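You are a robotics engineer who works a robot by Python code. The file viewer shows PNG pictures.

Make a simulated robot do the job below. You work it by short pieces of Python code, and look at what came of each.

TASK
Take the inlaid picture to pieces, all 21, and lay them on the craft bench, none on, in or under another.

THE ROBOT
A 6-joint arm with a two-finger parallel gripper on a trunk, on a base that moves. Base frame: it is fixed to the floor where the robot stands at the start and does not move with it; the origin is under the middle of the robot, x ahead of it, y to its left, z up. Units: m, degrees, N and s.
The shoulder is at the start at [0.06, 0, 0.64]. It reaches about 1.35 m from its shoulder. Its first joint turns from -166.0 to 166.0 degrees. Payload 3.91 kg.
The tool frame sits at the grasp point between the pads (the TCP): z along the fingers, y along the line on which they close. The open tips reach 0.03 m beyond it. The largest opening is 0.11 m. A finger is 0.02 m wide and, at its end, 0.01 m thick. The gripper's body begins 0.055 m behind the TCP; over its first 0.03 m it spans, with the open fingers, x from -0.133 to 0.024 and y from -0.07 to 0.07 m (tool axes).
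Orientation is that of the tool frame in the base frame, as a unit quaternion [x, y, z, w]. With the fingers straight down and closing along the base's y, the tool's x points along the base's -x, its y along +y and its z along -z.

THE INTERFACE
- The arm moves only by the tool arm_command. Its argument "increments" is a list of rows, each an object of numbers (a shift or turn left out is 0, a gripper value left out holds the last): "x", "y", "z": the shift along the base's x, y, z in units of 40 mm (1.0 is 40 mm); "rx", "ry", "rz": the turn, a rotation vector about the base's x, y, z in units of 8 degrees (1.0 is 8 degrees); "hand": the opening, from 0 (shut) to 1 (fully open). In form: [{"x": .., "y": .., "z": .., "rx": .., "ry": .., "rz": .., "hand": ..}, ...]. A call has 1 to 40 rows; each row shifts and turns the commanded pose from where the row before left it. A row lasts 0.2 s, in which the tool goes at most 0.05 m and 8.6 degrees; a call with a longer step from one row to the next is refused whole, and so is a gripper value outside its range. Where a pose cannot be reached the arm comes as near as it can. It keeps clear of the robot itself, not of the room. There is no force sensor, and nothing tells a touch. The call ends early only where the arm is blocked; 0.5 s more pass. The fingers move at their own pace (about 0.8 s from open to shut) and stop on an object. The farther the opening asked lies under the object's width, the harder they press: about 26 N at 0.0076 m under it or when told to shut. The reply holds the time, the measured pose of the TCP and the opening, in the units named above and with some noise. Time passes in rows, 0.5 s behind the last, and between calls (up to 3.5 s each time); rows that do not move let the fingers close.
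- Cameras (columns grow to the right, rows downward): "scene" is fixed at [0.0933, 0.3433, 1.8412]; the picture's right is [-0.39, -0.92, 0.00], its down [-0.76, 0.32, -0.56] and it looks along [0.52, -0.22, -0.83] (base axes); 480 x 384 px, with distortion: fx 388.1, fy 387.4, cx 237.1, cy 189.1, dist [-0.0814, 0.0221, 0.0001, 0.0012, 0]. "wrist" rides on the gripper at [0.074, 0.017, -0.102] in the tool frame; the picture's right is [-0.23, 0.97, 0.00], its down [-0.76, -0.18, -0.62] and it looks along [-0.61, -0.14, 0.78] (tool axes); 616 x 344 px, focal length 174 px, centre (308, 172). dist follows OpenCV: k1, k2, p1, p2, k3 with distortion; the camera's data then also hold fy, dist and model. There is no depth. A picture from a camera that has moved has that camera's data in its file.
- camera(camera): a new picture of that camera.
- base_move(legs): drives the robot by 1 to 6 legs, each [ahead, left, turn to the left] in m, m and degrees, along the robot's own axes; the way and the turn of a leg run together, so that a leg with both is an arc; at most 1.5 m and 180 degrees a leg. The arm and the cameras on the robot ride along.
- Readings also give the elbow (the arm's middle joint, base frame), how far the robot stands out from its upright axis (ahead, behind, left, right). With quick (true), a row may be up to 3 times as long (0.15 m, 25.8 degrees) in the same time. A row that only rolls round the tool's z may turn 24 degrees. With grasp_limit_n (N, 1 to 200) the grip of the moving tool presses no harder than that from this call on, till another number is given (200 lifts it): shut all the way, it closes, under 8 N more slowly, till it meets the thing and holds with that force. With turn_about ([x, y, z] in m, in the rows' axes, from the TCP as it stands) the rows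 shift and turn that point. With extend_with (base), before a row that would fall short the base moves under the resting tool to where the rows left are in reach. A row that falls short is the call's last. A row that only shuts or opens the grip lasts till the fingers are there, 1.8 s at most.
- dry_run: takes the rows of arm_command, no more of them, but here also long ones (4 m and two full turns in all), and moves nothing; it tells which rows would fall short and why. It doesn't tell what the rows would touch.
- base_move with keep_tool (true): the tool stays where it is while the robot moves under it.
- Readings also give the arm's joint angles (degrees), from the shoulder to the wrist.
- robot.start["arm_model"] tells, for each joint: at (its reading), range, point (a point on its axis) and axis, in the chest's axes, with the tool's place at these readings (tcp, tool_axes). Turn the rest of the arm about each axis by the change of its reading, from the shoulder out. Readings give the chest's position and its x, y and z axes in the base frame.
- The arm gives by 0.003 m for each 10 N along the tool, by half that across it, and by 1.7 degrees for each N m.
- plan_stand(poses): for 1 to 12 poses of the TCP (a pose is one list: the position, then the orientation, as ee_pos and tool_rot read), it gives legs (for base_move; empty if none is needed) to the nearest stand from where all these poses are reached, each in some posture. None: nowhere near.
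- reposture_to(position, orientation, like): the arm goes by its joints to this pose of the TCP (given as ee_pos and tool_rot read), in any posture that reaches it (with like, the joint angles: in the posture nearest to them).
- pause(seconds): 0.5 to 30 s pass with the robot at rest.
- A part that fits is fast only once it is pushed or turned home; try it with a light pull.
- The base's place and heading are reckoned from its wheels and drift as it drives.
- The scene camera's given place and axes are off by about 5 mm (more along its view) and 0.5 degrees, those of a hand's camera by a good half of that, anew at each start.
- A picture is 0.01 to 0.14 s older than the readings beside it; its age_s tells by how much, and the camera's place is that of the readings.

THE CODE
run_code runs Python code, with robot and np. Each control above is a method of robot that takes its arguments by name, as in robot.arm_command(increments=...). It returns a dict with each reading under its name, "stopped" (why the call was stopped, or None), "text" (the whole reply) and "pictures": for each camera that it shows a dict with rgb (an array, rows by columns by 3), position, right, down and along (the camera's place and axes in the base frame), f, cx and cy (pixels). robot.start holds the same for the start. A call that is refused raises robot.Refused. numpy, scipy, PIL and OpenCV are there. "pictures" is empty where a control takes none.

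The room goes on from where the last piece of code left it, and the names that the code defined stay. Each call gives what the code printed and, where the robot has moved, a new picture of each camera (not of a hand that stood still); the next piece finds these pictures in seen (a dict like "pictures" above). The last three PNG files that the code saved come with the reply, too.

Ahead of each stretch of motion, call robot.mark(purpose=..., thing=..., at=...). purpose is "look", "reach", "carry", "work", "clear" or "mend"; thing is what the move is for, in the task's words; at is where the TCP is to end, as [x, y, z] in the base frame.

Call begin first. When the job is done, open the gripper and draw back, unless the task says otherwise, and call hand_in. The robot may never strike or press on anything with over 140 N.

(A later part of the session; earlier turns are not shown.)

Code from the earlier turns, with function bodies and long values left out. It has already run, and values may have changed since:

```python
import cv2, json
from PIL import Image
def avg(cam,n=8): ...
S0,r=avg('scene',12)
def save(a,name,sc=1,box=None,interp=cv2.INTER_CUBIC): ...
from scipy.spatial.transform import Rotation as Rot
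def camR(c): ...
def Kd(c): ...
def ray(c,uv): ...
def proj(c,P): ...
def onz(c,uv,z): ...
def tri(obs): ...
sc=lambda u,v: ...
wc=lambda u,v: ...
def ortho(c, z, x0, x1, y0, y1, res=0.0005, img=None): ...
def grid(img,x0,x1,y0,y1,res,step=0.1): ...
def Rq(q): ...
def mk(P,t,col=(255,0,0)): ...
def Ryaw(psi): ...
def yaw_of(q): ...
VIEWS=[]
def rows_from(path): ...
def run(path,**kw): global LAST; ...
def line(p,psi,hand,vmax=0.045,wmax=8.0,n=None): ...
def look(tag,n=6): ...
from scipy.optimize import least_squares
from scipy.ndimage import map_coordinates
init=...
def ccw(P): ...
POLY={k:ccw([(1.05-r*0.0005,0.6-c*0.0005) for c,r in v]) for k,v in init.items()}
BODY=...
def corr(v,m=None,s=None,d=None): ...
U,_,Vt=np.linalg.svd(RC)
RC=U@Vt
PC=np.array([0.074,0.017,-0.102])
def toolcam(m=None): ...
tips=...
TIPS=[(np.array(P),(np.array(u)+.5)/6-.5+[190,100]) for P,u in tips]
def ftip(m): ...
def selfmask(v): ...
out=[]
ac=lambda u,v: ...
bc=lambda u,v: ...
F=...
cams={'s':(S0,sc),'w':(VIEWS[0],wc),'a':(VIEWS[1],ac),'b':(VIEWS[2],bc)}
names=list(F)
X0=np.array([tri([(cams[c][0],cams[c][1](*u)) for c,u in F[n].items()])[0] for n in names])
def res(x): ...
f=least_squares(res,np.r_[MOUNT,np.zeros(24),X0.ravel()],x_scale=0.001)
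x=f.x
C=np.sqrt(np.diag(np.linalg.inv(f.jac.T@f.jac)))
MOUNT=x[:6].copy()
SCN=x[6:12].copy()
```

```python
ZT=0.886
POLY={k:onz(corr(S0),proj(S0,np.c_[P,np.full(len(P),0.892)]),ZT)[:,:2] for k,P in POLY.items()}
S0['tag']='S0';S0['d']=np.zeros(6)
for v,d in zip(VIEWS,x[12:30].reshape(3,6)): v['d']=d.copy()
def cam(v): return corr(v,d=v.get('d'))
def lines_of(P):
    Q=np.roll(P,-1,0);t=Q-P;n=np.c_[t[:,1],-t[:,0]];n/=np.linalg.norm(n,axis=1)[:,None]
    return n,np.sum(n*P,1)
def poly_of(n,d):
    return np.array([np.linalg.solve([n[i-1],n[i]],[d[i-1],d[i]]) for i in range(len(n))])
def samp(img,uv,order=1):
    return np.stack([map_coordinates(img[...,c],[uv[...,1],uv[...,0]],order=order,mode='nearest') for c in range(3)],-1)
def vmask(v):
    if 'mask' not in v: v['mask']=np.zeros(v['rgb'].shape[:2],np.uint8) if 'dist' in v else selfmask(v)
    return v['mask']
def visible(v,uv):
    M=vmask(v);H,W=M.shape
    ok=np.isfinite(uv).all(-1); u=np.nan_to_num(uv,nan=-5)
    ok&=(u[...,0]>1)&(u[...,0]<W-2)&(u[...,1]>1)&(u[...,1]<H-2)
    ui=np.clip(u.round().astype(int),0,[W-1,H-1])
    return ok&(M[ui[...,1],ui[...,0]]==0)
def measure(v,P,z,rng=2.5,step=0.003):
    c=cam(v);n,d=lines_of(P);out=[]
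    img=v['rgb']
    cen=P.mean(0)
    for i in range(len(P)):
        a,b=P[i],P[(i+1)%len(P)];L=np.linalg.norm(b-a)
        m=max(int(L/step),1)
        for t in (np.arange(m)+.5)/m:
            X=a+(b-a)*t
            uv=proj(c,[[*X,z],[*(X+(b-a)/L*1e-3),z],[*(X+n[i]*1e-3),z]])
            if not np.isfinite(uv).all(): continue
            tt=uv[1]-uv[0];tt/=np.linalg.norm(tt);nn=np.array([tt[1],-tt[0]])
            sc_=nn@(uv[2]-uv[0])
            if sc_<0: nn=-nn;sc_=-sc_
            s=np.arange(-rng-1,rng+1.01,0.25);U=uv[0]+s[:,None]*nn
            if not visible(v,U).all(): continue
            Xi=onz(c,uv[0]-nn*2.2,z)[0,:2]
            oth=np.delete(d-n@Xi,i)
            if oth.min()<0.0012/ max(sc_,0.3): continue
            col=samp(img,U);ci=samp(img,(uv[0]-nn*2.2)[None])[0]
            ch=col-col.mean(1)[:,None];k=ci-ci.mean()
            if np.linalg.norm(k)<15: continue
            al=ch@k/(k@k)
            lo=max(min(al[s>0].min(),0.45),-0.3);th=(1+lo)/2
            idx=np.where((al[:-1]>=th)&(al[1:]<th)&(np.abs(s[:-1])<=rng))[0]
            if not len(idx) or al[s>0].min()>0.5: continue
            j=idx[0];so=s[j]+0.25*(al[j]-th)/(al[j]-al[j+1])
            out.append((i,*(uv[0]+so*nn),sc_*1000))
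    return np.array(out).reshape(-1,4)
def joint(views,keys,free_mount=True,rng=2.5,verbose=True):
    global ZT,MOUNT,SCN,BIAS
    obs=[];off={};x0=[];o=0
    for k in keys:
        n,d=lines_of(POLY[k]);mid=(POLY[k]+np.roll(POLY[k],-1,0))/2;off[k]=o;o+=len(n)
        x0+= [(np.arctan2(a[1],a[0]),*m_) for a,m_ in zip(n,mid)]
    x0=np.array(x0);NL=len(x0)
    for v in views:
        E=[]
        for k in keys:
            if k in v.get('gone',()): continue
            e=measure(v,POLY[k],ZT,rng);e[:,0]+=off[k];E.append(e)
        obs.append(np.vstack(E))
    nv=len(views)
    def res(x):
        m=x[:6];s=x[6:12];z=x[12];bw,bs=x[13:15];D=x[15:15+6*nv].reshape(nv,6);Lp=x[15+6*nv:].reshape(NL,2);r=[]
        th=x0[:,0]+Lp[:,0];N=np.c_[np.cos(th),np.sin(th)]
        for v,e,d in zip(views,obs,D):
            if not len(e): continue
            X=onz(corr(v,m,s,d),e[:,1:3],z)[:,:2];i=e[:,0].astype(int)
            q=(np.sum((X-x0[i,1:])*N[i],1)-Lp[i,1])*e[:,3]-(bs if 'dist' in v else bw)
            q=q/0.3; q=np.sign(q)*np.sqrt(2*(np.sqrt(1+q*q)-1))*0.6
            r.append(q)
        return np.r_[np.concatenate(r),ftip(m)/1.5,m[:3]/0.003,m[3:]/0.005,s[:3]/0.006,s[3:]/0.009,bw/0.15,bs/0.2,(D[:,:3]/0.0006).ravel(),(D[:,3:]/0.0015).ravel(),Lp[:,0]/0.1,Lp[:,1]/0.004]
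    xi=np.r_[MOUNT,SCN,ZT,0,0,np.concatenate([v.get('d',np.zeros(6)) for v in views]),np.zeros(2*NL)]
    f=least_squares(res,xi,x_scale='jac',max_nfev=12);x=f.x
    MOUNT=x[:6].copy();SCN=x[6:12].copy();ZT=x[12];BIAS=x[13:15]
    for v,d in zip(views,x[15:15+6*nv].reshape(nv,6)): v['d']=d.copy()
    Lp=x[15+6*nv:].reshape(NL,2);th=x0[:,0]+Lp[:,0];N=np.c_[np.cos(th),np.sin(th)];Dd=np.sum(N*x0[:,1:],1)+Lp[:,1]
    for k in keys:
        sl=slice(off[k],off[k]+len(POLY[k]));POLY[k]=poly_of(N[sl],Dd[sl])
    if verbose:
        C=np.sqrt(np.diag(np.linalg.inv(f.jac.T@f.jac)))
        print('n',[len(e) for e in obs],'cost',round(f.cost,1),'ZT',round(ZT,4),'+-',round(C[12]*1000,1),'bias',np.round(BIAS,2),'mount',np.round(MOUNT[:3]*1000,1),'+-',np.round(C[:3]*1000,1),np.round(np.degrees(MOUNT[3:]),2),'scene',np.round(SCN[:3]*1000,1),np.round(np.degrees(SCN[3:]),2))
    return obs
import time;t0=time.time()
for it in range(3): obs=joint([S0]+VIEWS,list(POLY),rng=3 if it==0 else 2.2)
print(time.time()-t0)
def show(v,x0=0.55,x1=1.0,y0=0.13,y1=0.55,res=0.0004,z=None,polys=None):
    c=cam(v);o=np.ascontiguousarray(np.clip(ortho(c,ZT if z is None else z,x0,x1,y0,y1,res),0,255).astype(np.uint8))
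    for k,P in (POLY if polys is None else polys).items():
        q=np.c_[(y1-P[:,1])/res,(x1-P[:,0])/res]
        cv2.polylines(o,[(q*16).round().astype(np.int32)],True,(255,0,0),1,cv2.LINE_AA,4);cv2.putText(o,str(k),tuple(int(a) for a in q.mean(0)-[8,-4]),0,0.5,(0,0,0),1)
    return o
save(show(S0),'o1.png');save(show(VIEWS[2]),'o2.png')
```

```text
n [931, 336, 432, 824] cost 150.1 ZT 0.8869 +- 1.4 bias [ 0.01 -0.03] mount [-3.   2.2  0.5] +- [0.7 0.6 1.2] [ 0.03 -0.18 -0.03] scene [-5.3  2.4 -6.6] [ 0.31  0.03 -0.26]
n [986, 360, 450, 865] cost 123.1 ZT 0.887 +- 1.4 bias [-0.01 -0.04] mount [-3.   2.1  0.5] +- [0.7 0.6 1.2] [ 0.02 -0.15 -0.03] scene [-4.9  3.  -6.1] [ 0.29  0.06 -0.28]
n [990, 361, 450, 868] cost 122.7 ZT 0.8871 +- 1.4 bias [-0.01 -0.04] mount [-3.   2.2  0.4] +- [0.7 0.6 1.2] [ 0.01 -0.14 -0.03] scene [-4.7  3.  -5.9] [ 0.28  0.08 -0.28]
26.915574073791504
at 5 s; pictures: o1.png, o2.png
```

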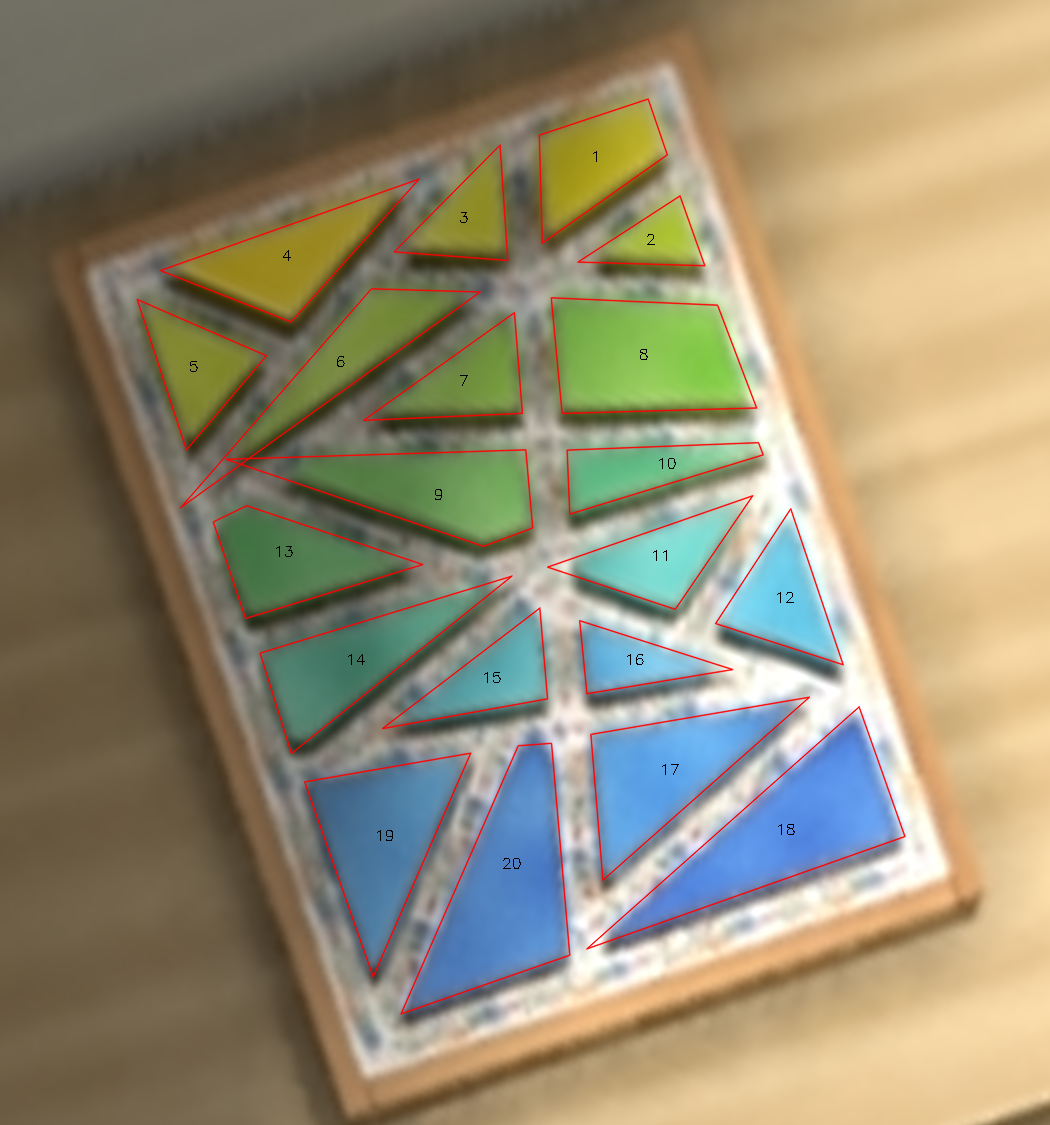

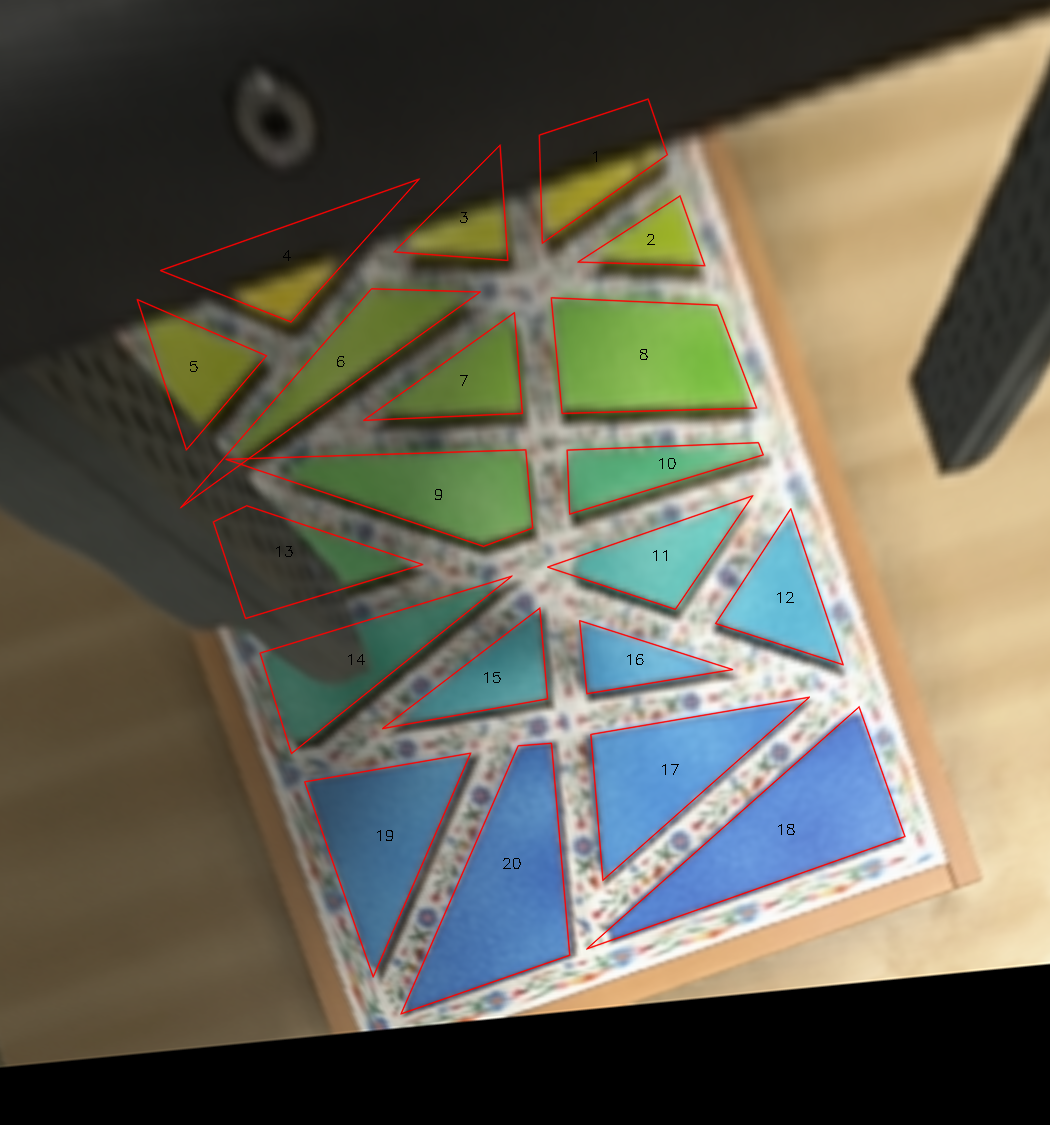

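```python
px=lambda c,r:np.array([1.0-r*0.0004,0.55-c*0.0004])
def clip(P,n,d):
    out=[];s=P@n-d
    for i in range(len(P)):
        j=(i+1)%len(P)
        if s[i]<=0: out.append(P[i])
        if s[i]*s[j]<0: out.append(P[i]+(P[j]-P[i])*s[i]/(s[i]-s[j]))
    return np.array(out)
CUTS={18:[((604,925),(607,950))],6:[((225,446),(252,460))],9:[((292,456),(268,474))],11:[((570,550),(573,585))]}
def shape(k):
    P=POLY[k].copy();cen=P.mean(0)
    for a,b in CUTS.get(k,[]):
        a=px(*a);b=px(*b);n=np.array([(b-a)[1],-(b-a)[0]]);n/=np.linalg.norm(n)
        if n@(cen-a)>0:n=-n
        P=clip(P,n,n@a)
    Q=P.copy()
    for i in range(len(Q)):
        a=Q[i-1]-Q[i];b=Q[(i+1)%len(Q)]-Q[i]
        if min(np.linalg.norm(a),np.linalg.norm(b))<0.015: continue
        a/=np.linalg.norm(a);b/=np.linalg.norm(b);an=np.arccos(a@b)
        if an<np.radians(47):
            n=-(a+b)/np.linalg.norm(a+b);P=clip(P,n,n@Q[i]-0.0015/np.tan(an/2))
    return P
def centroid(P):
    Q=np.roll(P,-1,0);c=P[:,0]*Q[:,1]-P[:,1]*Q[:,0];return ((P+Q)*c[:,None]).sum(0)/(3*c.sum()),c.sum()/2
def pdist(A,B):
    # signed distance between convex polygons (negative: overlap)
    sep=-1e9
    for P,Q in((A,B),(B,A)):
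        n,d=lines_of(P);sep=max(sep,((Q@n.T).min(0)-d).max())
    if sep<=0 or sep>0.03: return sep
    best=1e9
    for P,Q in((A,B),(B,A)):
        a=P;t=np.roll(P,-1,0)-P;w=Q[:,None]-a[None];u=np.clip((w*t).sum(-1)/(t*t).sum(-1),0,1)
        best=min(best,np.linalg.norm(w-u[...,None]*t,axis=-1).min())
    return best
def fingers(c,n,gap):
    t=np.array([-n[1],n[0]])
    return [ccw([c+s*n*(gap/2+a)+t*b for a,b in((0,-.01),(.01,-.01),(.01,.01),(0,.01))]) for s in(1,-1)]
def grasps(k):
    P=SH[k];N,D=lines_of(P);G=[];com,_=centroid(P)
    for i in range(len(P)):
        n=N[i];t=np.array([-n[1],n[0]]);e0,e1=sorted([P[i]@t,P[(i+1)%len(P)]@t])
        if e1-e0<0.015: continue
        for tc in np.arange(e0+0.004,e1-0.004,0.001):
            B=clip(clip(P,t,tc+0.01),-t,-(tc-0.01));h=B@n;j=h.argmin();w=D[i]-h[j];tv=B[j]@t
            if w>0.095: continue
            isv=np.linalg.norm(P-B[j],axis=1).min()<1e-6
            if isv:
                if abs(tv-tc)>0.004 or tv<max(e0,tc-0.01)+0.005 or tv>min(e1,tc+.01)-0.005: continue
                jj=np.linalg.norm(P-B[j],axis=1).argmin(); a=P[jj-1]-P[jj];b=P[(jj+1)%len(P)]-P[jj]
                ang=np.degrees(np.arccos(a@b/np.linalg.norm(a)/np.linalg.norm(b)));kind=f'v{ang:.0f}'
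            else:
                e=np.argmin(np.abs(N@B[j]-D));an=np.degrees(np.arccos(-N[e]@n))
                if an>14 or tc-0.01<e0 or tc+0.01>e1: continue
                tv=tc;kind=f'e{an:.0f}'
            G.append(dict(k=k,edge=i,n=n,c=t*tc+n*(D[i]-w/2),w=w,kind=kind,off=tv-tc,arm=com@t-tc))
    return G
SH={k:shape(k) for k in POLY}
AS=np.array([0.002,0.0027,0.0035,0.0045,0.006])
def prep(k):
    G=grasps(k);out=[]
    for e in set(g['edge'] for g in G):
        L=[g for g in G if g['edge']==e]
        if L[0]['kind'][0]=='v' and all(g['kind'][0]=='v' for g in L): 
            L=[min(L,key=lambda g:abs(g['off']-o)) for o in(-0.003,0,0.003)]
        else: L=sorted(L,key=lambda g:abs(g['arm']))[:1]+[g for g in L if g['kind'][0]=='v'][::4]
        out+=L
    for g in out:
        g['dist']={j:np.array([min(pdist(F_,SH[j]) for F_ in fingers(g['c'],g['n'],g['w']+2*a)) for a in AS]) for j in SH if j!=k and pdist(SH[k],SH[j])<0.03}
    return out
def margin(g,present):
    b=np.min([AS]+[d for j,d in g['dist'].items() if j in present],0);i=b.argmax();return b[i],AS[i]
GR={k:prep(k) for k in SH}
for k in GR:
    print(k,'area cm2',round(centroid(SH[k])[1]*1e4,1))
    for g in GR[k]:
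        if abs(g['off'])<0.0015: print('    e',g['edge'],g['kind'],'w',round(g['w']*1000,1),'dir',round(np.degrees(np.arctan2(g['n'][1],g['n'][0]))),'arm',round(g['arm']*1000),'margin',np.round(np.array(margin(g,SH))*1000,1),{j:round(d[1]*1000,1) for j,d in g['dist'].items() if d[-1]<0.005})
o=show(S0,0.35,1.35,-0.6,0.8,0.001,z=0.861,polys={});save(grid(o,0.35,1.35,-0.6,0.8,0.001),'o1.png')
```

```text
1 area cm2 16.4
    e 0 v107 w 36.0 dir -145 arm 12 margin [2. 2.] {2: np.float64(2.0)}
    e 3 v106 w 51.0 dir 92 arm 2 margin [2.5 2.7] {3: np.float64(2.5)}
2 area cm2 6.9
    e 0 v107 w 42.6 dir -70 arm -1 margin [1.5 2. ] {1: np.float64(3.9), 8: np.float64(1.2)}
    e 1 v69 w 28.8 dir 33 arm 11 margin [-0.1  2. ] {1: np.float64(3.0), 8: np.float64(-0.7)}
    e 3 v77 w 27.6 dir 178 arm -10 margin [0.8 2. ] {1: np.float64(0.2), 8: np.float64(2.5)}
3 area cm2 10.4
    e 0 v50 w 45.1 dir -86 arm 12 margin [-3.2  2. ] {1: np.float64(1.5), 4: np.float64(-3.7), 6: np.float64(3.7)}
    e 1 v82 w 34.7 dir 45 arm -1 margin [1. 2.] {4: np.float64(0.3), 7: np.float64(4.7)}
    e 2 v49 w 45.8 dir 176 arm -11 margin [1.6 2. ] {6: np.float64(0.9), 7: np.float64(8.0)}
4 area cm2 20.1
    e 2 v110 w 36.8 dir 19 arm -8 margin [0. 2.] {5: np.float64(4.1), 6: np.float64(-0.6)}
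5 area cm2 13.3
    e 0 v48 w 54.0 dir -130 arm -6 margin [1.7 2. ] {6: np.float64(1.0)}
    e 1 v59 w 47.3 dir -24 arm 10 margin [2.6 2.7] {4: np.float64(2.6)}
    e 2 v73 w 42.1 dir 108 arm -3 margin [-0.3  2. ] {4: np.float64(0.0), 6: np.float64(-0.6)}
6 area cm2 18.3
    e 0 e13 w 23.5 dir -144 arm 0 margin [-0.7  2. ] {4: np.float64(-1.4), 7: np.float64(1.8)}
    e 0 v129 w 26.4 dir -144 arm -23 margin [1.3 2. ] {4: np.float64(0.7), 7: np.float64(1.8)}
    e 3 e13 w 23.6 dir 49 arm 0 margin [-1.8  2. ] {4: np.float64(2.6), 7: np.float64(-2.5)}
7 area cm2 12.8
    e 1 v88 w 34.6 dir 36 arm 10 margin [-1.  2.] {6: np.float64(1.9), 8: np.float64(3.1), 9: np.float64(-1.6)}
8 area cm2 31.5
    e 0 e4 w 44.4 dir -178 arm 0 margin [1.9 2. ] {2: np.float64(1.2), 10: np.float64(1.6)}
    e 1 v94 w 73.5 dir -69 arm 9 margin [1.4 2. ] {7: np.float64(0.8), 9: np.float64(6.1)}
    e 2 e4 w 44.4 dir -3 arm 0 margin [0.9 2. ] {2: np.float64(2.3), 10: np.float64(0.2)}
    e 2 v94 w 46.0 dir -3 arm -33 margin [2. 2.] {2: np.float64(2.1), 9: np.float64(3.9), 10: np.float64(1.3)}
9 area cm2 25.2
    e 2 v141 w 38.0 dir 2 arm 21 margin [2. 2.] {7: np.float64(1.6), 14: np.float64(1.6)}
10 area cm2 11.9
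    e 0 v90 w 24.8 dir -163 arm 26 margin [0.4 2. ] {7: np.float64(7.4), 8: np.float64(-0.3), 11: np.float64(3.8)}
    e 3 v86 w 78.3 dir 92 arm 4 margin [2.7 2.7] {9: np.float64(3.1)}
    e 3 v86 w 78.3 dir 92 arm 5 margin [2.7 2.7] {9: np.float64(3.1)}
11 area cm2 13.8
    e 2 v106 w 32.7 dir 19 arm -1 margin [0.6 2. ] {10: np.float64(3.0), 12: np.float64(3.0), 16: np.float64(0.0)}
12 area cm2 14.2
    e 0 v75 w 43.1 dir -71 arm 1 margin [0.4 2. ] {11: np.float64(0.8), 16: np.float64(-0.0)}
    e 1 v54 w 51.7 dir 57 arm -9 margin [2. 2.] {11: np.float64(3.4), 18: np.float64(1.9)}
    e 2 v52 w 52.9 dir 162 arm 9 margin [2.7 2.7] {16: np.float64(2.7)}
13 area cm2 18.9
    e 0 v136 w 43.0 dir -163 arm 11 margin [1.9 2.7] {6: np.float64(5.1), 9: np.float64(1.9), 14: np.float64(2.2)}
    e 2 v92 w 42.9 dir -18 arm -10 margin [-0.5  2.7] {9: np.float64(2.2), 14: np.float64(-0.5)}
14 area cm2 22.0
    e 0 v90 w 39.1 dir -141 arm 28 margin [0.2 2. ] {13: np.float64(-0.4), 19: np.float64(3.4)}
15 area cm2 12.1
    e 1 v95 w 30.7 dir 37 arm 13 margin [2. 2.] {14: np.float64(3.5), 16: np.float64(4.2), 20: np.float64(1.5)}
16 area cm2 8.6
    e 2 v86 w 27.0 dir -18 arm -13 margin [1. 2.] {11: np.float64(3.4), 15: np.float64(4.6), 17: np.float64(0.4)}
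    e 3 v104 w 53.1 dir 96 arm -5 margin [1.5 2. ] {12: np.float64(1.2), 15: np.float64(2.9)}
17 area cm2 25.8
    e 0 v95 w 46.8 dir -138 arm 13 margin [0.9 2. ] {16: np.float64(0.3), 18: np.float64(3.5), 20: np.float64(4.1)}
18 area cm2 37.0
    e 1 v90 w 50.9 dir 42 arm 34 margin [2.7 2.7] {17: np.float64(3.4)}
19 area cm2 27.4
    e 0 v80 w 56.3 dir -114 arm -7 margin [-1.3  6. ] {14: np.float64(-1.3), 20: np.float64(3.5)}
    e 1 v111 w 78.1 dir 10 arm -11 margin [0.8 2. ] {14: np.float64(4.2), 20: np.float64(0.5)}
    e 2 v57 w 66.4 dir 109 arm 20 margin [0.7 2. ] {15: np.float64(3.9), 20: np.float64(0.2)}
20 area cm2 36.4
    e 2 v104 w 52.4 dir 66 arm -13 margin [0.2 2. ] {18: np.float64(0.2), 19: np.float64(3.5)}
at 5 s; pictures: o1.png
```

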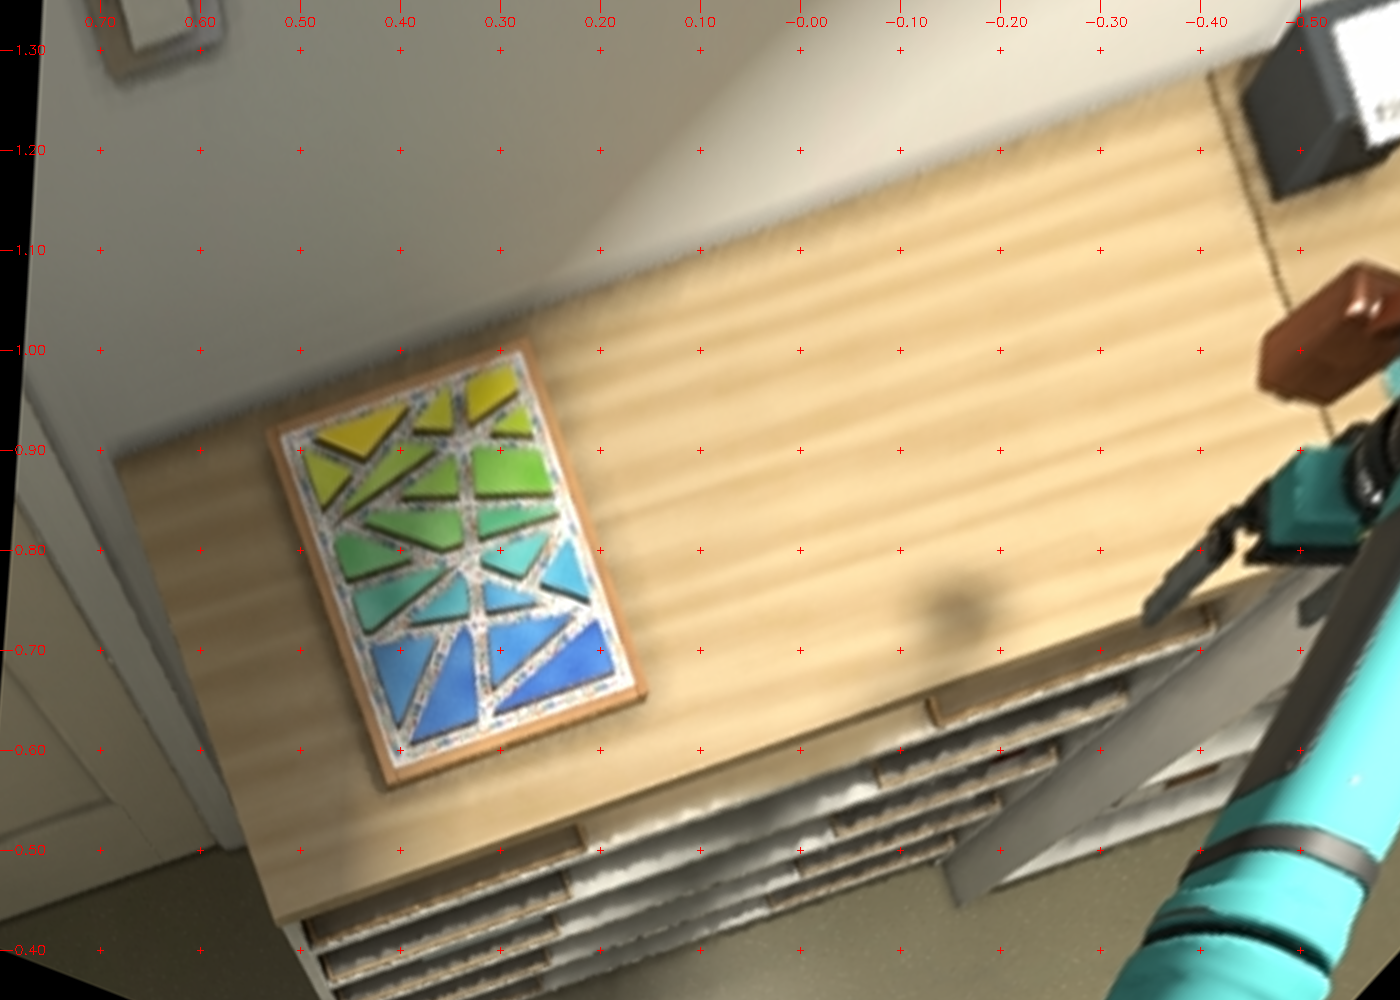

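```python
NW=np.array([np.cos(np.radians(19.3)),np.sin(np.radians(19.3))]);WW=np.array([NW[1],-NW[0]]);DWALL=1.0726
def wall_clear(c,psi):
    R=Ryaw(psi).as_matrix()[:2,:2]
    pts=np.array([(-0.133,-0.07),(-0.133,0.07),(0.024,-0.07),(0.024,0.07),(0.105,-0.015),(0.105,0.05)])
    return DWALL-((c+pts@R.T)@NW).max()
def yaws(g):
    a=np.degrees(np.arctan2(g['n'][1],g['n'][0]));out=[]
    for p in a+90+180*np.arange(-3,3):
        if -140<=p<=160 and wall_clear(g['c'],p)>0.012: out.append(p)
    return out
def gcost(g,present):
    m,a=margin(g,present);m*=1000
    c=max(0,4.5-m)**2*1.0+(50 if m<2.4 else 0)+abs(g['arm'])*30+abs(g['off'])*150
    if g['kind'][0]=='v':
        an=float(g['kind'][1:]); c+=max(0,70-an)*0.1
    else: c+=float(g['kind'][1:])*0.1
    return c,m
def search(present,psi0,width=1500):
    beam=[(0,frozenset(present),psi0,[])];cache={}
    nb={k:frozenset(GR[k][0]['dist']) for k in present}
    for g in [g for k in present for g in GR[k]]: g['yaws']=yaws(g)
    for _ in range(len(present)):
        nx={}
        for c0,S,p0,seq in beam:
            for k in S:
                key=(k,S&nb[k])
                if key not in cache:
                    L=[(*gcost(g,S),g) for g in GR[k] if g['yaws']]
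                    b={}
                    for e in L:
                        kk=e[2]['edge']
                        if kk not in b or e[0]<b[kk][0]: b[kk]=e
                    cache[key]=[e for e in b.values() if e[0]<45]
                for c,m,g in cache[key]:
                    for p in g['yaws']:
                        cc=c0+c+abs(p-p0)*0.012;kk=(S-{k},round(p))
                        if kk not in nx or cc<nx[kk][0]: nx[kk]=(cc,S-{k},p,seq+[(g,p,m)])
        beam=sorted(nx.values(),key=lambda b:b[0])[:width]
    return beam[0]
for k in GR:
    if not any(yaws(g) for g in GR[k]): print('no yaw',k)
t0=time.time();best=search(list(SH),19);print(best[0],time.time()-t0)
for g,p,m in best[3]: print(g['k'],g['kind'],'w',round(g['w']*1000,1),'psi',round(p),'m',round(m,1),'arm',round(g['arm']*1000),'off',round(g['off']*1000,1),'wall',round(wall_clear(g['c'],p)*1000),np.round(g['c'],3))
# hand width from the picture
tc=toolcam()
for uv in[(141,264),(476,219),(172,215),(452,171),(490,238),(135,276)]:
    r_=ray(tc,uv)[0];print(uv,[np.round(tc['position']+r_*(X-tc['position'][0])/r_[0],3) for X in(0.024,0.03)])
```

```text
Traceback (most recent call last):
  File "code14", line 43, in <module>
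    t0=time.time();best=search(list(SH),19);print(best[0],time.time()-t0)
                        ~~~~~~^^^^^^^^^^^^^
  File "code14", line 40, in search
    return beam[0]
           ~~~~^^^
IndexError: list index out of range
at 5 s; pictures: none, as the robot has not moved
```

```python
S=set(SH)
while S:
    c=[(max([margin(g,S)[0] for g in GR[k] if g['yaws']]),k) for k in S]
    m,k=max(c);print(k,round(m*1000,1),[(kk,round(mm*1000,1)) for mm,kk in sorted(c)[::-1][1:4]]);S.remove(k)
for k in GR: print(k,[(g['kind'],round(g['arm']*1000),round(g['off']*1000,1),np.round(g['yaws']).tolist()) for g in GR[k]][:4])
```

```text
20 2.7 [(19, np.float64(2.7)), (18, np.float64(2.7)), (16, np.float64(2.7))]
19 6.0 [(15, np.float64(2.7)), (17, np.float64(2.7)), (18, np.float64(2.7))]
15 2.7 [(17, np.float64(2.7)), (18, np.float64(2.7)), (16, np.float64(2.7))]
16 2.7 [(17, np.float64(2.7)), (18, np.float64(2.7)), (12, np.float64(2.7))]
12 6.0 [(17, np.float64(2.7)), (18, np.float64(2.7)), (11, np.float64(2.7))]
17 2.7 [(18, np.float64(2.7)), (11, np.float64(2.7)), (10, np.float64(2.7))]
18 6.0 [(11, np.float64(2.7)), (10, np.float64(2.7)), (5, np.float64(2.7))]
11 2.7 [(10, np.float64(2.7)), (5, np.float64(2.7)), (13, np.float64(2.2))]
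10 2.7 [(5, np.float64(2.7)), (13, np.float64(2.2)), (2, np.float64(2.0))]
5 2.7 [(8, np.float64(2.3)), (13, np.float64(2.2)), (2, np.float64(2.0))]
8 2.3 [(13, np.float64(2.2)), (2, np.float64(2.0)), (9, np.float64(2.0))]
2 2.7 [(13, np.float64(2.2)), (9, np.float64(2.0)), (1, np.float64(2.0))]
1 5.2 [(13, np.float64(2.2)), (9, np.float64(2.0)), (4, np.float64(1.5))]
13 2.2 [(9, np.float64(2.0)), (4, np.float64(1.5)), (14, np.float64(1.4))]
14 6.0 [(9, np.float64(2.0)), (4, np.float64(1.5)), (6, np.float64(1.3))]
9 2.0 [(4, np.float64(1.5)), (6, np.float64(1.3)), (3, np.float64(1.2))]
7 2.0 [(4, np.float64(1.5)), (6, np.float64(1.3)), (3, np.float64(1.2))]
6 2.6 [(4, np.float64(1.5)), (3, np.float64(1.2))]
4 6.0 [(3, np.float64(1.2))]
3 6.0 []
1 [('v107', 9, np.float64(-3.0), []), ('v107', 12, np.float64(-0.0), [125.0]), ('v107', 15, np.float64(3.0), [125.0]), ('v106', -1, np.float64(-2.7), [])]
2 [('v107', -4, np.float64(-3.5), []), ('v107', -1, np.float64(-0.5), []), ('v107', 2, np.float64(2.5), []), ('v69', 8, np.float64(-3.1), [-57.0, 123.0])]
3 [('v50', 9, np.float64(-2.5), []), ('v50', 12, np.float64(0.5), []), ('v50', 14, np.float64(2.5), []), ('v82', -4, np.float64(-3.4), [135.0])]
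4 [('v110', -11, np.float64(-2.7), [-71.0, 109.0]), ('v110', -8, np.float64(0.3), [-71.0, 109.0]), ('v110', -5, np.float64(3.3), [-71.0, 109.0])]
5 [('v48', -9, np.float64(-2.9), [140.0]), ('v48', -6, np.float64(0.1), [140.0]), ('v48', -3, np.float64(3.1), [140.0]), ('v59', 7, np.float64(-2.7), [-114.0])]
6 [('e13', 0, np.float64(0.0), [-54.0, 126.0]), ('v129', -19, np.float64(3.5), [-54.0, 126.0]), ('v129', -23, np.float64(-0.5), [-54.0, 126.0]), ('e13', 0, np.float64(0.0), [139.0])]
7 [('v88', 7, np.float64(-3.2), [-54.0, 126.0]), ('v88', 10, np.float64(-0.2), [-54.0, 126.0]), ('v88', 13, np.float64(2.8), [-54.0, 126.0])]
8 [('e4', 0, np.float64(0.0), [-88.0, 92.0]), ('v94', 6, np.float64(-3.4), [21.0]), ('v94', 9, np.float64(-0.4), [21.0]), ('v94', 12, np.float64(2.6), [21.0])]
9 [('v141', 18, np.float64(-2.9), [-88.0, 92.0]), ('v141', 21, np.float64(0.1), [-88.0, 92.0]), ('v141', 24, np.float64(3.1), [-88.0, 92.0])]
10 [('v90', 23, np.float64(-3.5), [-73.0, 107.0]), ('v90', 26, np.float64(-0.5), [-73.0, 107.0]), ('v90', 29, np.float64(2.5), [-73.0, 107.0]), ('v86', 1, np.float64(-2.9), [2.0])]
11 [('v106', -4, np.float64(-2.6), [-71.0, 109.0]), ('v106', -1, np.float64(0.4), [-71.0, 109.0]), ('v106', 2, np.float64(3.4), [-71.0, 109.0])]
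12 [('v75', -2, np.float64(-3.1), [19.0]), ('v75', 1, np.float64(-0.1), [19.0]), ('v75', 4, np.float64(2.9), [19.0]), ('v54', -12, np.float64(-3.3), [-33.0, 147.0])]
13 [('v136', 8, np.float64(-3.4), [-73.0, 107.0]), ('v136', 11, np.float64(-0.4), [-73.0, 107.0]), ('v136', 14, np.float64(2.6), [-73.0, 107.0]), ('v92', -13, np.float64(-2.5), [-108.0, 72.0])]
14 [('v90', 25, np.float64(-2.6), [-51.0, 129.0]), ('v90', 28, np.float64(0.4), [-51.0, 129.0]), ('v90', 31, np.float64(3.4), [-51.0, 129.0])]
15 [('v95', 10, np.float64(-3.4), [-53.0, 127.0]), ('v95', 13, np.float64(-0.4), [-53.0, 127.0]), ('v95', 16, np.float64(2.6), [-53.0, 127.0])]
16 [('v86', -16, np.float64(-2.8), [-108.0, 72.0]), ('v86', -13, np.float64(0.2), [-108.0, 72.0]), ('v86', -10, np.float64(3.2), [-108.0, 72.0]), ('v104', -7, np.float64(-2.0), [6.0])]
17 [('v95', 10, np.float64(-2.9), [-48.0, 132.0]), ('v95', 13, np.float64(0.1), [-48.0, 132.0]), ('v95', 16, np.float64(3.1), [-48.0, 132.0])]
18 [('v90', 31, np.float64(-3.2), [-48.0, 132.0]), ('v90', 34, np.float64(-0.2), [-48.0, 132.0]), ('v90', 37, np.float64(2.8), [-48.0, 132.0])]
19 [('v80', -10, np.float64(-2.6), [-24.0, 156.0]), ('v80', -7, np.float64(0.4), [-24.0, 156.0]), ('v80', -4, np.float64(3.4), [-24.0, 156.0]), ('v111', -14, np.float64(-2.6), [-80.0, 100.0])]
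20 [('v104', -16, np.float64(-2.5), [-24.0, 156.0]), ('v104', -13, np.float64(0.5), [-24.0, 156.0]), ('v104', -10, np.float64(3.5), [-24.0, 156.0])]
at 5 s; pictures: none, as the robot has not moved
```

```python
def grasps(k):
    P=SH[k];N,D=lines_of(P);G=[];com,_=centroid(P)
    for i in range(len(P)):
        n=N[i];t=np.array([-n[1],n[0]]);e0,e1=sorted([P[i]@t,P[(i+1)%len(P)]@t])
        if e1-e0<0.012: continue
        j=(P@n).argmin();tv=P[j]@t;w=D[i]-P[j]@n
        a=P[j-1]-P[j];b=P[(j+1)%len(P)]-P[j]
        ang=np.degrees(np.arccos(a@b/np.linalg.norm(a)/np.linalg.norm(b)))
        if min(np.linalg.norm(a),np.linalg.norm(b))<0.008:
            q=P[j-2]-P[j-1] if np.linalg.norm(a)<0.008 else P[(j+2)%len(P)]-P[(j+1)%len(P)]
            o=b if np.linalg.norm(a)<0.008 else a
            ang=np.degrees(np.arccos(q@o/np.linalg.norm(q)/np.linalg.norm(o)))
        if w<0.092 and e0+0.005<tv<e1-0.005:
            for off in(-0.005,-0.0025,0,0.0025,0.005):
                tc=tv-off
                G.append(dict(k=k,edge=i,n=n,c=t*tc+n*(D[i]-w/2),w=w,kind=f'v{ang:.0f}',off=off,arm=com@t-tc))
        for tc in com@t+np.array([-0.02,-0.01,0,0.01,0.02]):
            if tc-0.01<e0 or tc+0.01>e1: continue
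            B=clip(clip(P,t,tc+0.01),-t,-(tc-0.01));h=B@n;j=h.argmin();w=D[i]-h[j]
            if np.linalg.norm(P-B[j],axis=1).min()<1e-6: continue
            e=np.argmin(np.abs(N@B[j]-D));an=np.degrees(np.arccos(-N[e]@n))
            if an<=14 and w<0.092: G.append(dict(k=k,edge=i+100,n=n,c=t*tc+n*(D[i]-w/2),w=w,kind=f'e{an:.0f}',off=0,arm=com@t-tc))
    return G
AS=np.array([0.0015,0.002,0.0025,0.003,0.0035,0.004,0.005,0.006])
def prep(k):
    out=grasps(k);nb=[j for j in SH if j!=k and pdist(SH[k],SH[j])<0.03]
    for g in out:
        FF=[fingers(g['c'],g['n'],g['w']+2*a) for a in AS]
        g['dist']={j:np.array([min(pdist(F_,SH[j]) for F_ in f2) for f2 in FF]) for j in nb}
    return out
def margin(g,present):
    d=np.min([AS*9]+[d for j,d in g['dist'].items() if j in present],0)
    af=np.linspace(AS[0],AS[-1],46);b=np.minimum(af,np.interp(af,AS,d));i=b.argmax();return b[i],af[i]
def gcost(g,present):
    m,a=margin(g,present);m*=1000
    c=max(0,4.5-m)**2*1.0+max(0,2.6-m)*15+abs(g['arm'])*30+(g['off']/0.005)**2*1.2
    if g['kind'][0]=='v': c+=max(0,70-float(g['kind'][1:]))*0.12
    else: c+=float(g['kind'][1:])*0.3
    return c,m
GR={k:prep(k) for k in SH}
t0=time.time();best=search(list(SH),19);print(best[0],time.time()-t0)
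for g,p,m in best[3]: print(g['k'],g['kind'],'w',round(g['w']*1000,1),'psi',round(p),'m',round(m,1),'arm',round(g['arm']*1000),'off',round(g['off']*1000,1),'wall',round(wall_clear(g['c'],p)*1000),np.round(g['c'],3))
tc=toolcam()
for uv in[(141,264),(476,219),(172,215),(452,171),(490,238),(135,276)]:
    r_=ray(tc,uv)[0];print(uv,[np.round(tc['position']+r_*(X-tc['position'][0])/r_[0],3) for X in(0.024,0.03)])
o=show(S0,polys=SH)
for i,(g,p,m) in enumerate(best[3]):
    for F_ in fingers(g['c'],g['n'],g['w']+2*m/1000):
        cv2.polylines(o,[np.c_[(0.55-F_[:,1])/0.0004,(1-F_[:,0])/0.0004].round().astype(np.int32)],True,(0,0,0),1)
        q=F_.mean(0);cv2.putText(o,str(g['k']),(int((0.55-q[1])/0.0004)-8,int((1-q[0])/0.0004)+4),0,0.4,(200,0,200),1)
save(o,'o1.png')
```

```text
59.940733322410466 4.3858256340026855
19 v80 w 56.3 psi -24 m 3.1 arm -3 off 5.0 wall 160 [0.672 0.405]
18 v90 w 50.9 psi -48 m 3.0 arm 34 off 0 wall 243 [0.685 0.205]
20 v104 w 52.4 psi -24 m 6.0 arm -13 off 0 wall 220 [0.629 0.346]
17 v95 w 46.8 psi -48 m 4.6 arm 18 off 5.0 wall 211 [0.686 0.302]
15 v95 w 30.7 psi -53 m 3.1 arm 13 off 0 wall 160 [0.733 0.341]
16 v86 w 27.0 psi -108 m 3.0 arm -13 off 0 wall 172 [0.736 0.311]
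5 v59 w 47.3 psi -114 m 2.6 arm 9 off 0 wall 16 [0.842 0.466]
11 v106 w 32.7 psi -71 m 2.8 arm -1 off 0 wall 180 [0.772 0.285]
6 e13 w 18.9 psi -54 m 2.7 arm 20 off 0 wall 28 [0.846 0.426]
12 v75 w 43.1 psi 19 m 6.0 arm 1 off 0 wall 143 [0.758 0.244]
4 v110 w 36.8 psi 109 m 6.0 arm -8 off 0 wall 18 [0.889 0.44 ]
3 v82 w 34.7 psi 135 m 4.0 arm 0 off 0 wall 23 [0.908 0.359]
9 v141 w 38.0 psi 92 m 2.1 arm 23 off 2.5 wall 93 [0.801 0.355]
7 v88 w 34.6 psi 126 m 5.4 arm 8 off -2.5 wall 82 [0.847 0.353]
13 v92 w 42.9 psi 72 m 4.9 arm -16 off -5.0 wall 56 [0.775 0.45 ]
8 v94 w 73.5 psi 21 m 5.2 arm 9 off 0 wall 41 [0.848 0.291]
10 v90 w 24.8 psi 107 m 6.0 arm 27 off 0 wall 129 [0.808 0.32 ]
2 v69 w 28.8 psi 123 m 2.8 arm 11 off 0 wall 53 [0.906 0.276]
1 v107 w 36.0 psi 125 m 6.0 arm 12 off 0 wall 12 [0.931 0.324]
14 v90 w 39.1 psi 129 m 6.0 arm 27 off 0 wall 172 [0.724 0.434]
(141, 264) [array([ 0.024, -0.05 , -0.075]), array([ 0.03 , -0.041, -0.078])]
(476, 219) [array([ 0.024,  0.053, -0.074]), array([ 0.03 ,  0.049, -0.077])]
(172, 215) [array([ 0.024, -0.053, -0.054]), array([ 0.03 , -0.043, -0.06 ])]
(452, 171) [array([ 0.024,  0.059, -0.055]), array([ 0.03 ,  0.054, -0.061])]
(490, 238) [array([ 0.024,  0.053, -0.079]), array([ 0.03 ,  0.048, -0.082])]
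(135, 276) [array([ 0.024, -0.049, -0.079]), array([ 0.03 , -0.04 , -0.082])]
at 5 s; pictures: o1.png
```

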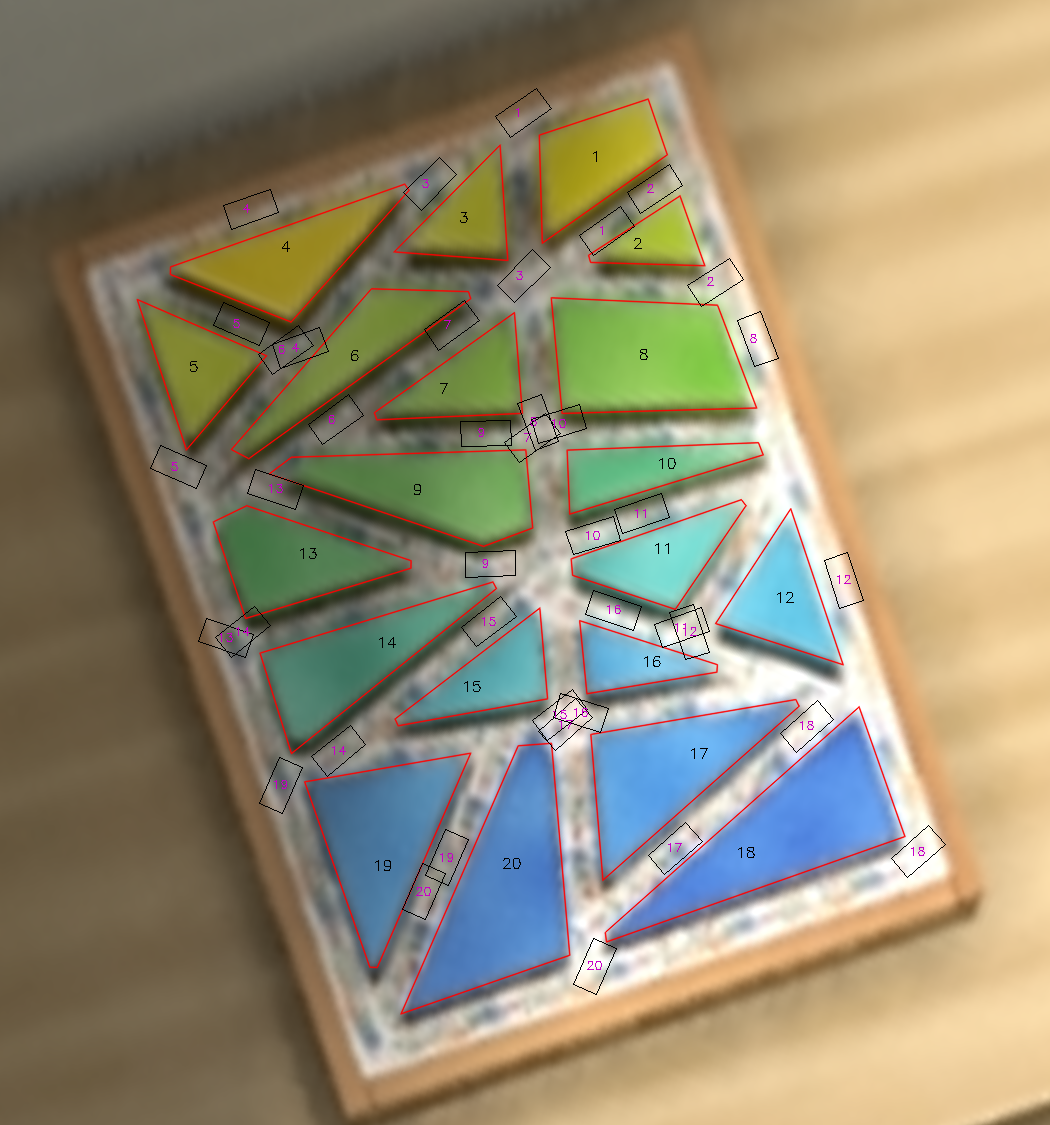

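```python
PRESENT=set(SH)
g,psi,_=[e for e in best[3] if e[0]['k']==18][0]
m,a=margin(g,PRESENT);print(m,a,psi)
HOV=ZT+0.03+0.022
tgt=[*g['c'],HOV]
path=line(tgt,psi,(g['w']+2*a)/0.1103,n=11)
robot.mark(purpose='reach',thing='dark blue piece',at=[*map(float,g['c']),0.91])
r=run(path)
v=look('h18',8); v['gone']=set()
print(v['position'],Rq(v['q']).T@(v['position']-v['ee']))
save(v['rgb'],'w.png',4,(120,0,500,220))
save(show(v,0.58,0.82,0.1,0.38,0.00025),'o2.png')
```

```text
0.003045141908104046 0.0031000000000000003 -48.376295812323065
t=7.7 pos=[0.6827, 0.2067, 0.9396] err_mm=[-1.9  1.6  0.5] yaw=-48.4/-48.4 gap=0.0568 stopped=None
[0.6457 0.2717 1.0411] [ 0.07362868  0.01548784 -0.10116914]
at 8 s; pictures: scene, wrist, w.png, o2.png
```

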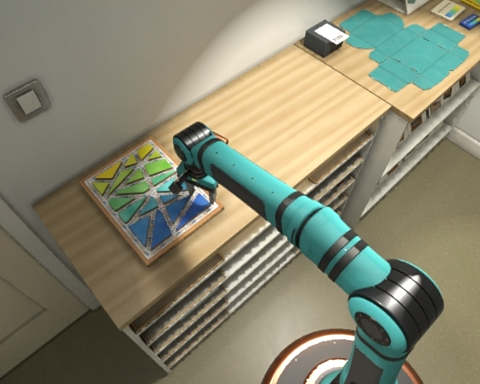

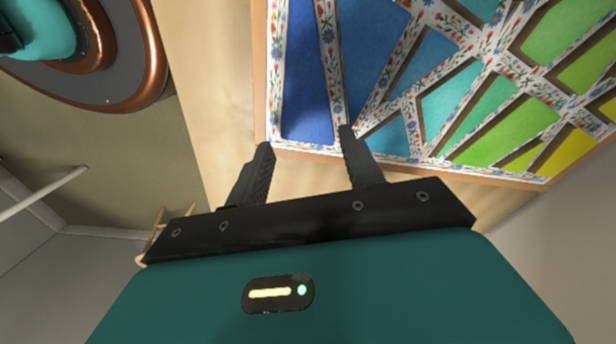

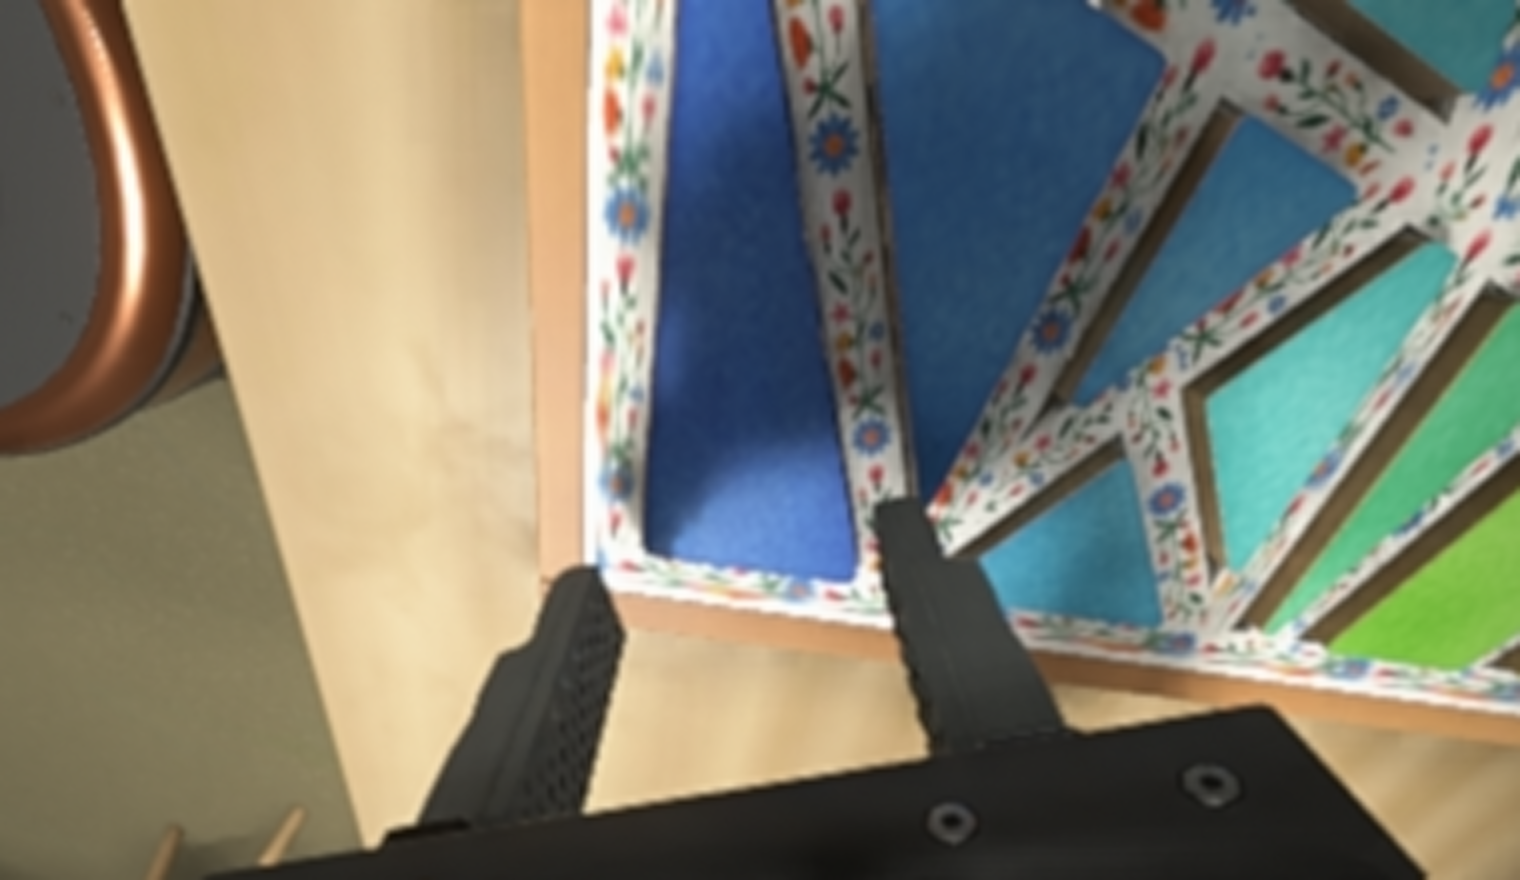

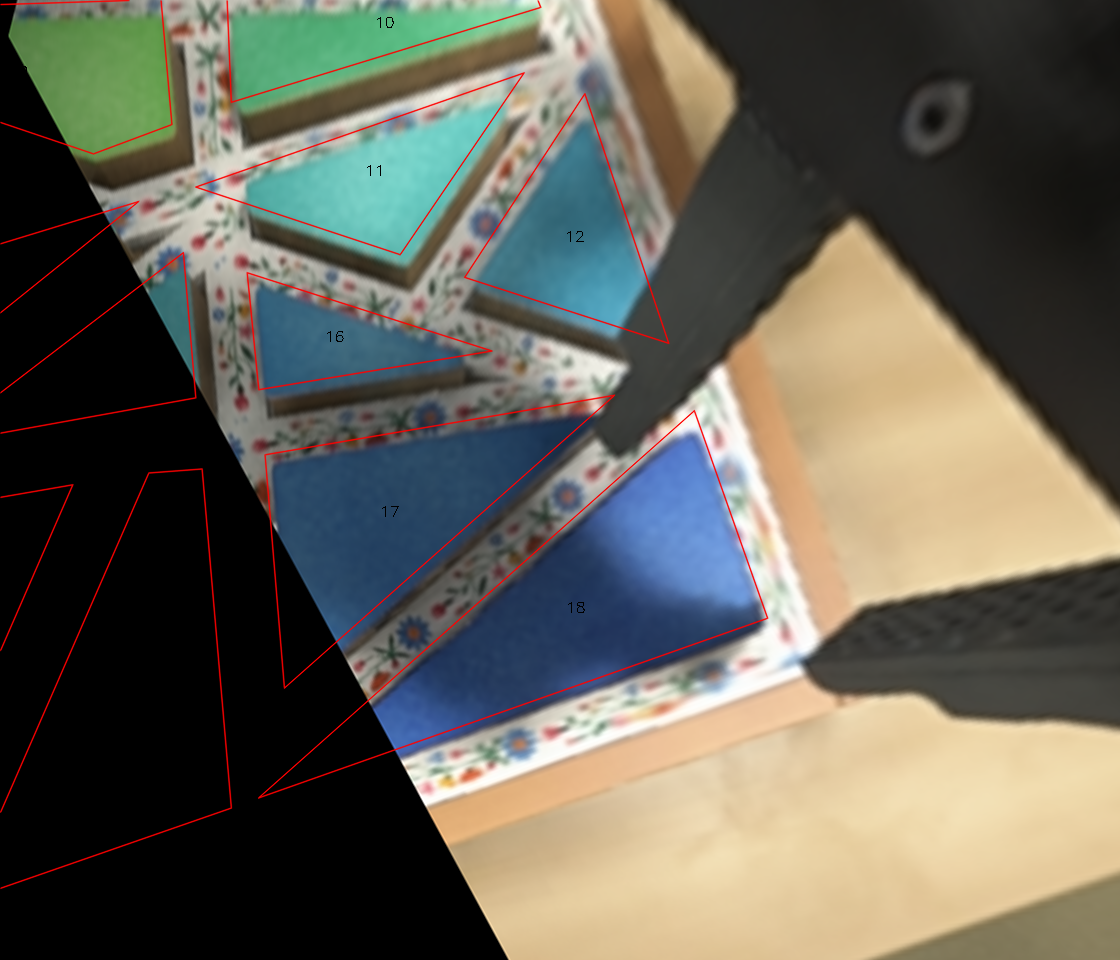

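```python
v=VIEWS[-1]; v['d']=np.array([0.003,0.001,0,0,0,0.])
for it in range(3): obs=joint([S0]+VIEWS,list(POLY),rng=3 if it==0 else 2.2)
for u in VIEWS:
    Rt=camR(u)@RC.T
    print(u['tag'],'d',np.round(u['d']*[1000,1000,1000,57.3,57.3,57.3],2),'camTCP-cmd',np.round((u['position']-Rt@PC-u['cmd']['p'])*1000,1),'ee-cmd',np.round((u['ee']-u['cmd']['p'])*1000,1),'rot',np.round((Rot.from_matrix(Rt)*Ryaw(u['cmd']['psi']).inv()).as_rotvec(degrees=True),2))
save(show(v,0.58,0.82,0.1,0.38,0.00025),'o2.png')
def tipview(v,name,box=(235,105,385,185),sc_=10):
    img=np.ascontiguousarray(np.clip(cv2.resize(255*(v['rgb'][box[1]:box[3],box[0]:box[2]]/255)**0.7,None,fx=sc_,fy=sc_,interpolation=cv2.INTER_CUBIC),0,255).astype(np.uint8))
    g_=v['gap']/2
    for sy in(-1,1):
        for P in([(-.01,0,.03),(.01,0,.03),(.01,.01,.03),(-.01,.01,.03),(-.01,0,.03)],[(.01,0,.03),(.01,0,0)],[(-.01,0,.03),(-.01,0,0)]):
            uv=proj(toolcam(),[(a,sy*(g_+b),c) for a,b,c in P]);q=(uv-box[:2]+.5)*sc_-.5
            cv2.polylines(img,[q.round().astype(np.int32)],False,(255,0,0),1)
    Image.fromarray(img).save(name)
tipview(v,'w.png');tipview(VIEWS[1],'w2.png',(225,105,395,185),9)
```

```text
n [987, 361, 445, 858, 532] cost 208.6 ZT 0.8878 +- 1.3 bias [0.07 0.01] mount [-2.3  3.  -0.3] +- [0.6 0.5 1.2] [ 0.05 -0.2  -0.01] scene [-5.4  2.5 -6.6] [ 0.32  0.05 -0.27]
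n [979, 355, 446, 860, 539] cost 171.8 ZT 0.8878 +- 1.3 bias [0.07 0.02] mount [-2.1  2.9 -0.4] +- [0.6 0.5 1.2] [ 0.05 -0.2  -0.05] scene [-5.5  2.  -5.4] [ 0.32  0.09 -0.22]
n [974, 354, 444, 853, 534] cost 169.4 ZT 0.8879 +- 1.3 bias [0.07 0.02] mount [-2.   2.9 -0.5] +- [0.6 0.5 1.2] [ 0.05 -0.19 -0.06] scene [-5.5  1.9 -5. ] [ 0.31  0.11 -0.2 ]
start d [-0.23 -0.29 -0.48 -0.06  0.02  0.08] camTCP-cmd [ 0.3 -0.3 -0. ] ee-cmd [0. 0. 0.] rot [ 0.16  0.07 -0.02]
a d [ 0.33  0.88  0.41  0.07 -0.05  0.  ] camTCP-cmd [-2.3 -0.1 -0.9] ee-cmd [-1.4  1.6  0.9] rot [ 0.1  -0.07 -0.01]
b d [-0.49 -0.82 -0.51 -0.03  0.11 -0.04] camTCP-cmd [-2.   0.1  2.7] ee-cmd [-2.3  1.5  1.8] rot [ 0.   -0.14 -0.2 ]
h18 d [ 0.66  0.23  0.64 -0.04 -0.06 -0.03] camTCP-cmd [-3.   0.5 -0.6] ee-cmd [-1.9  1.6  0.5] rot [ 0.31  0.29 -0.06]
at 8 s; pictures: o2.png, w.png, w2.png
```

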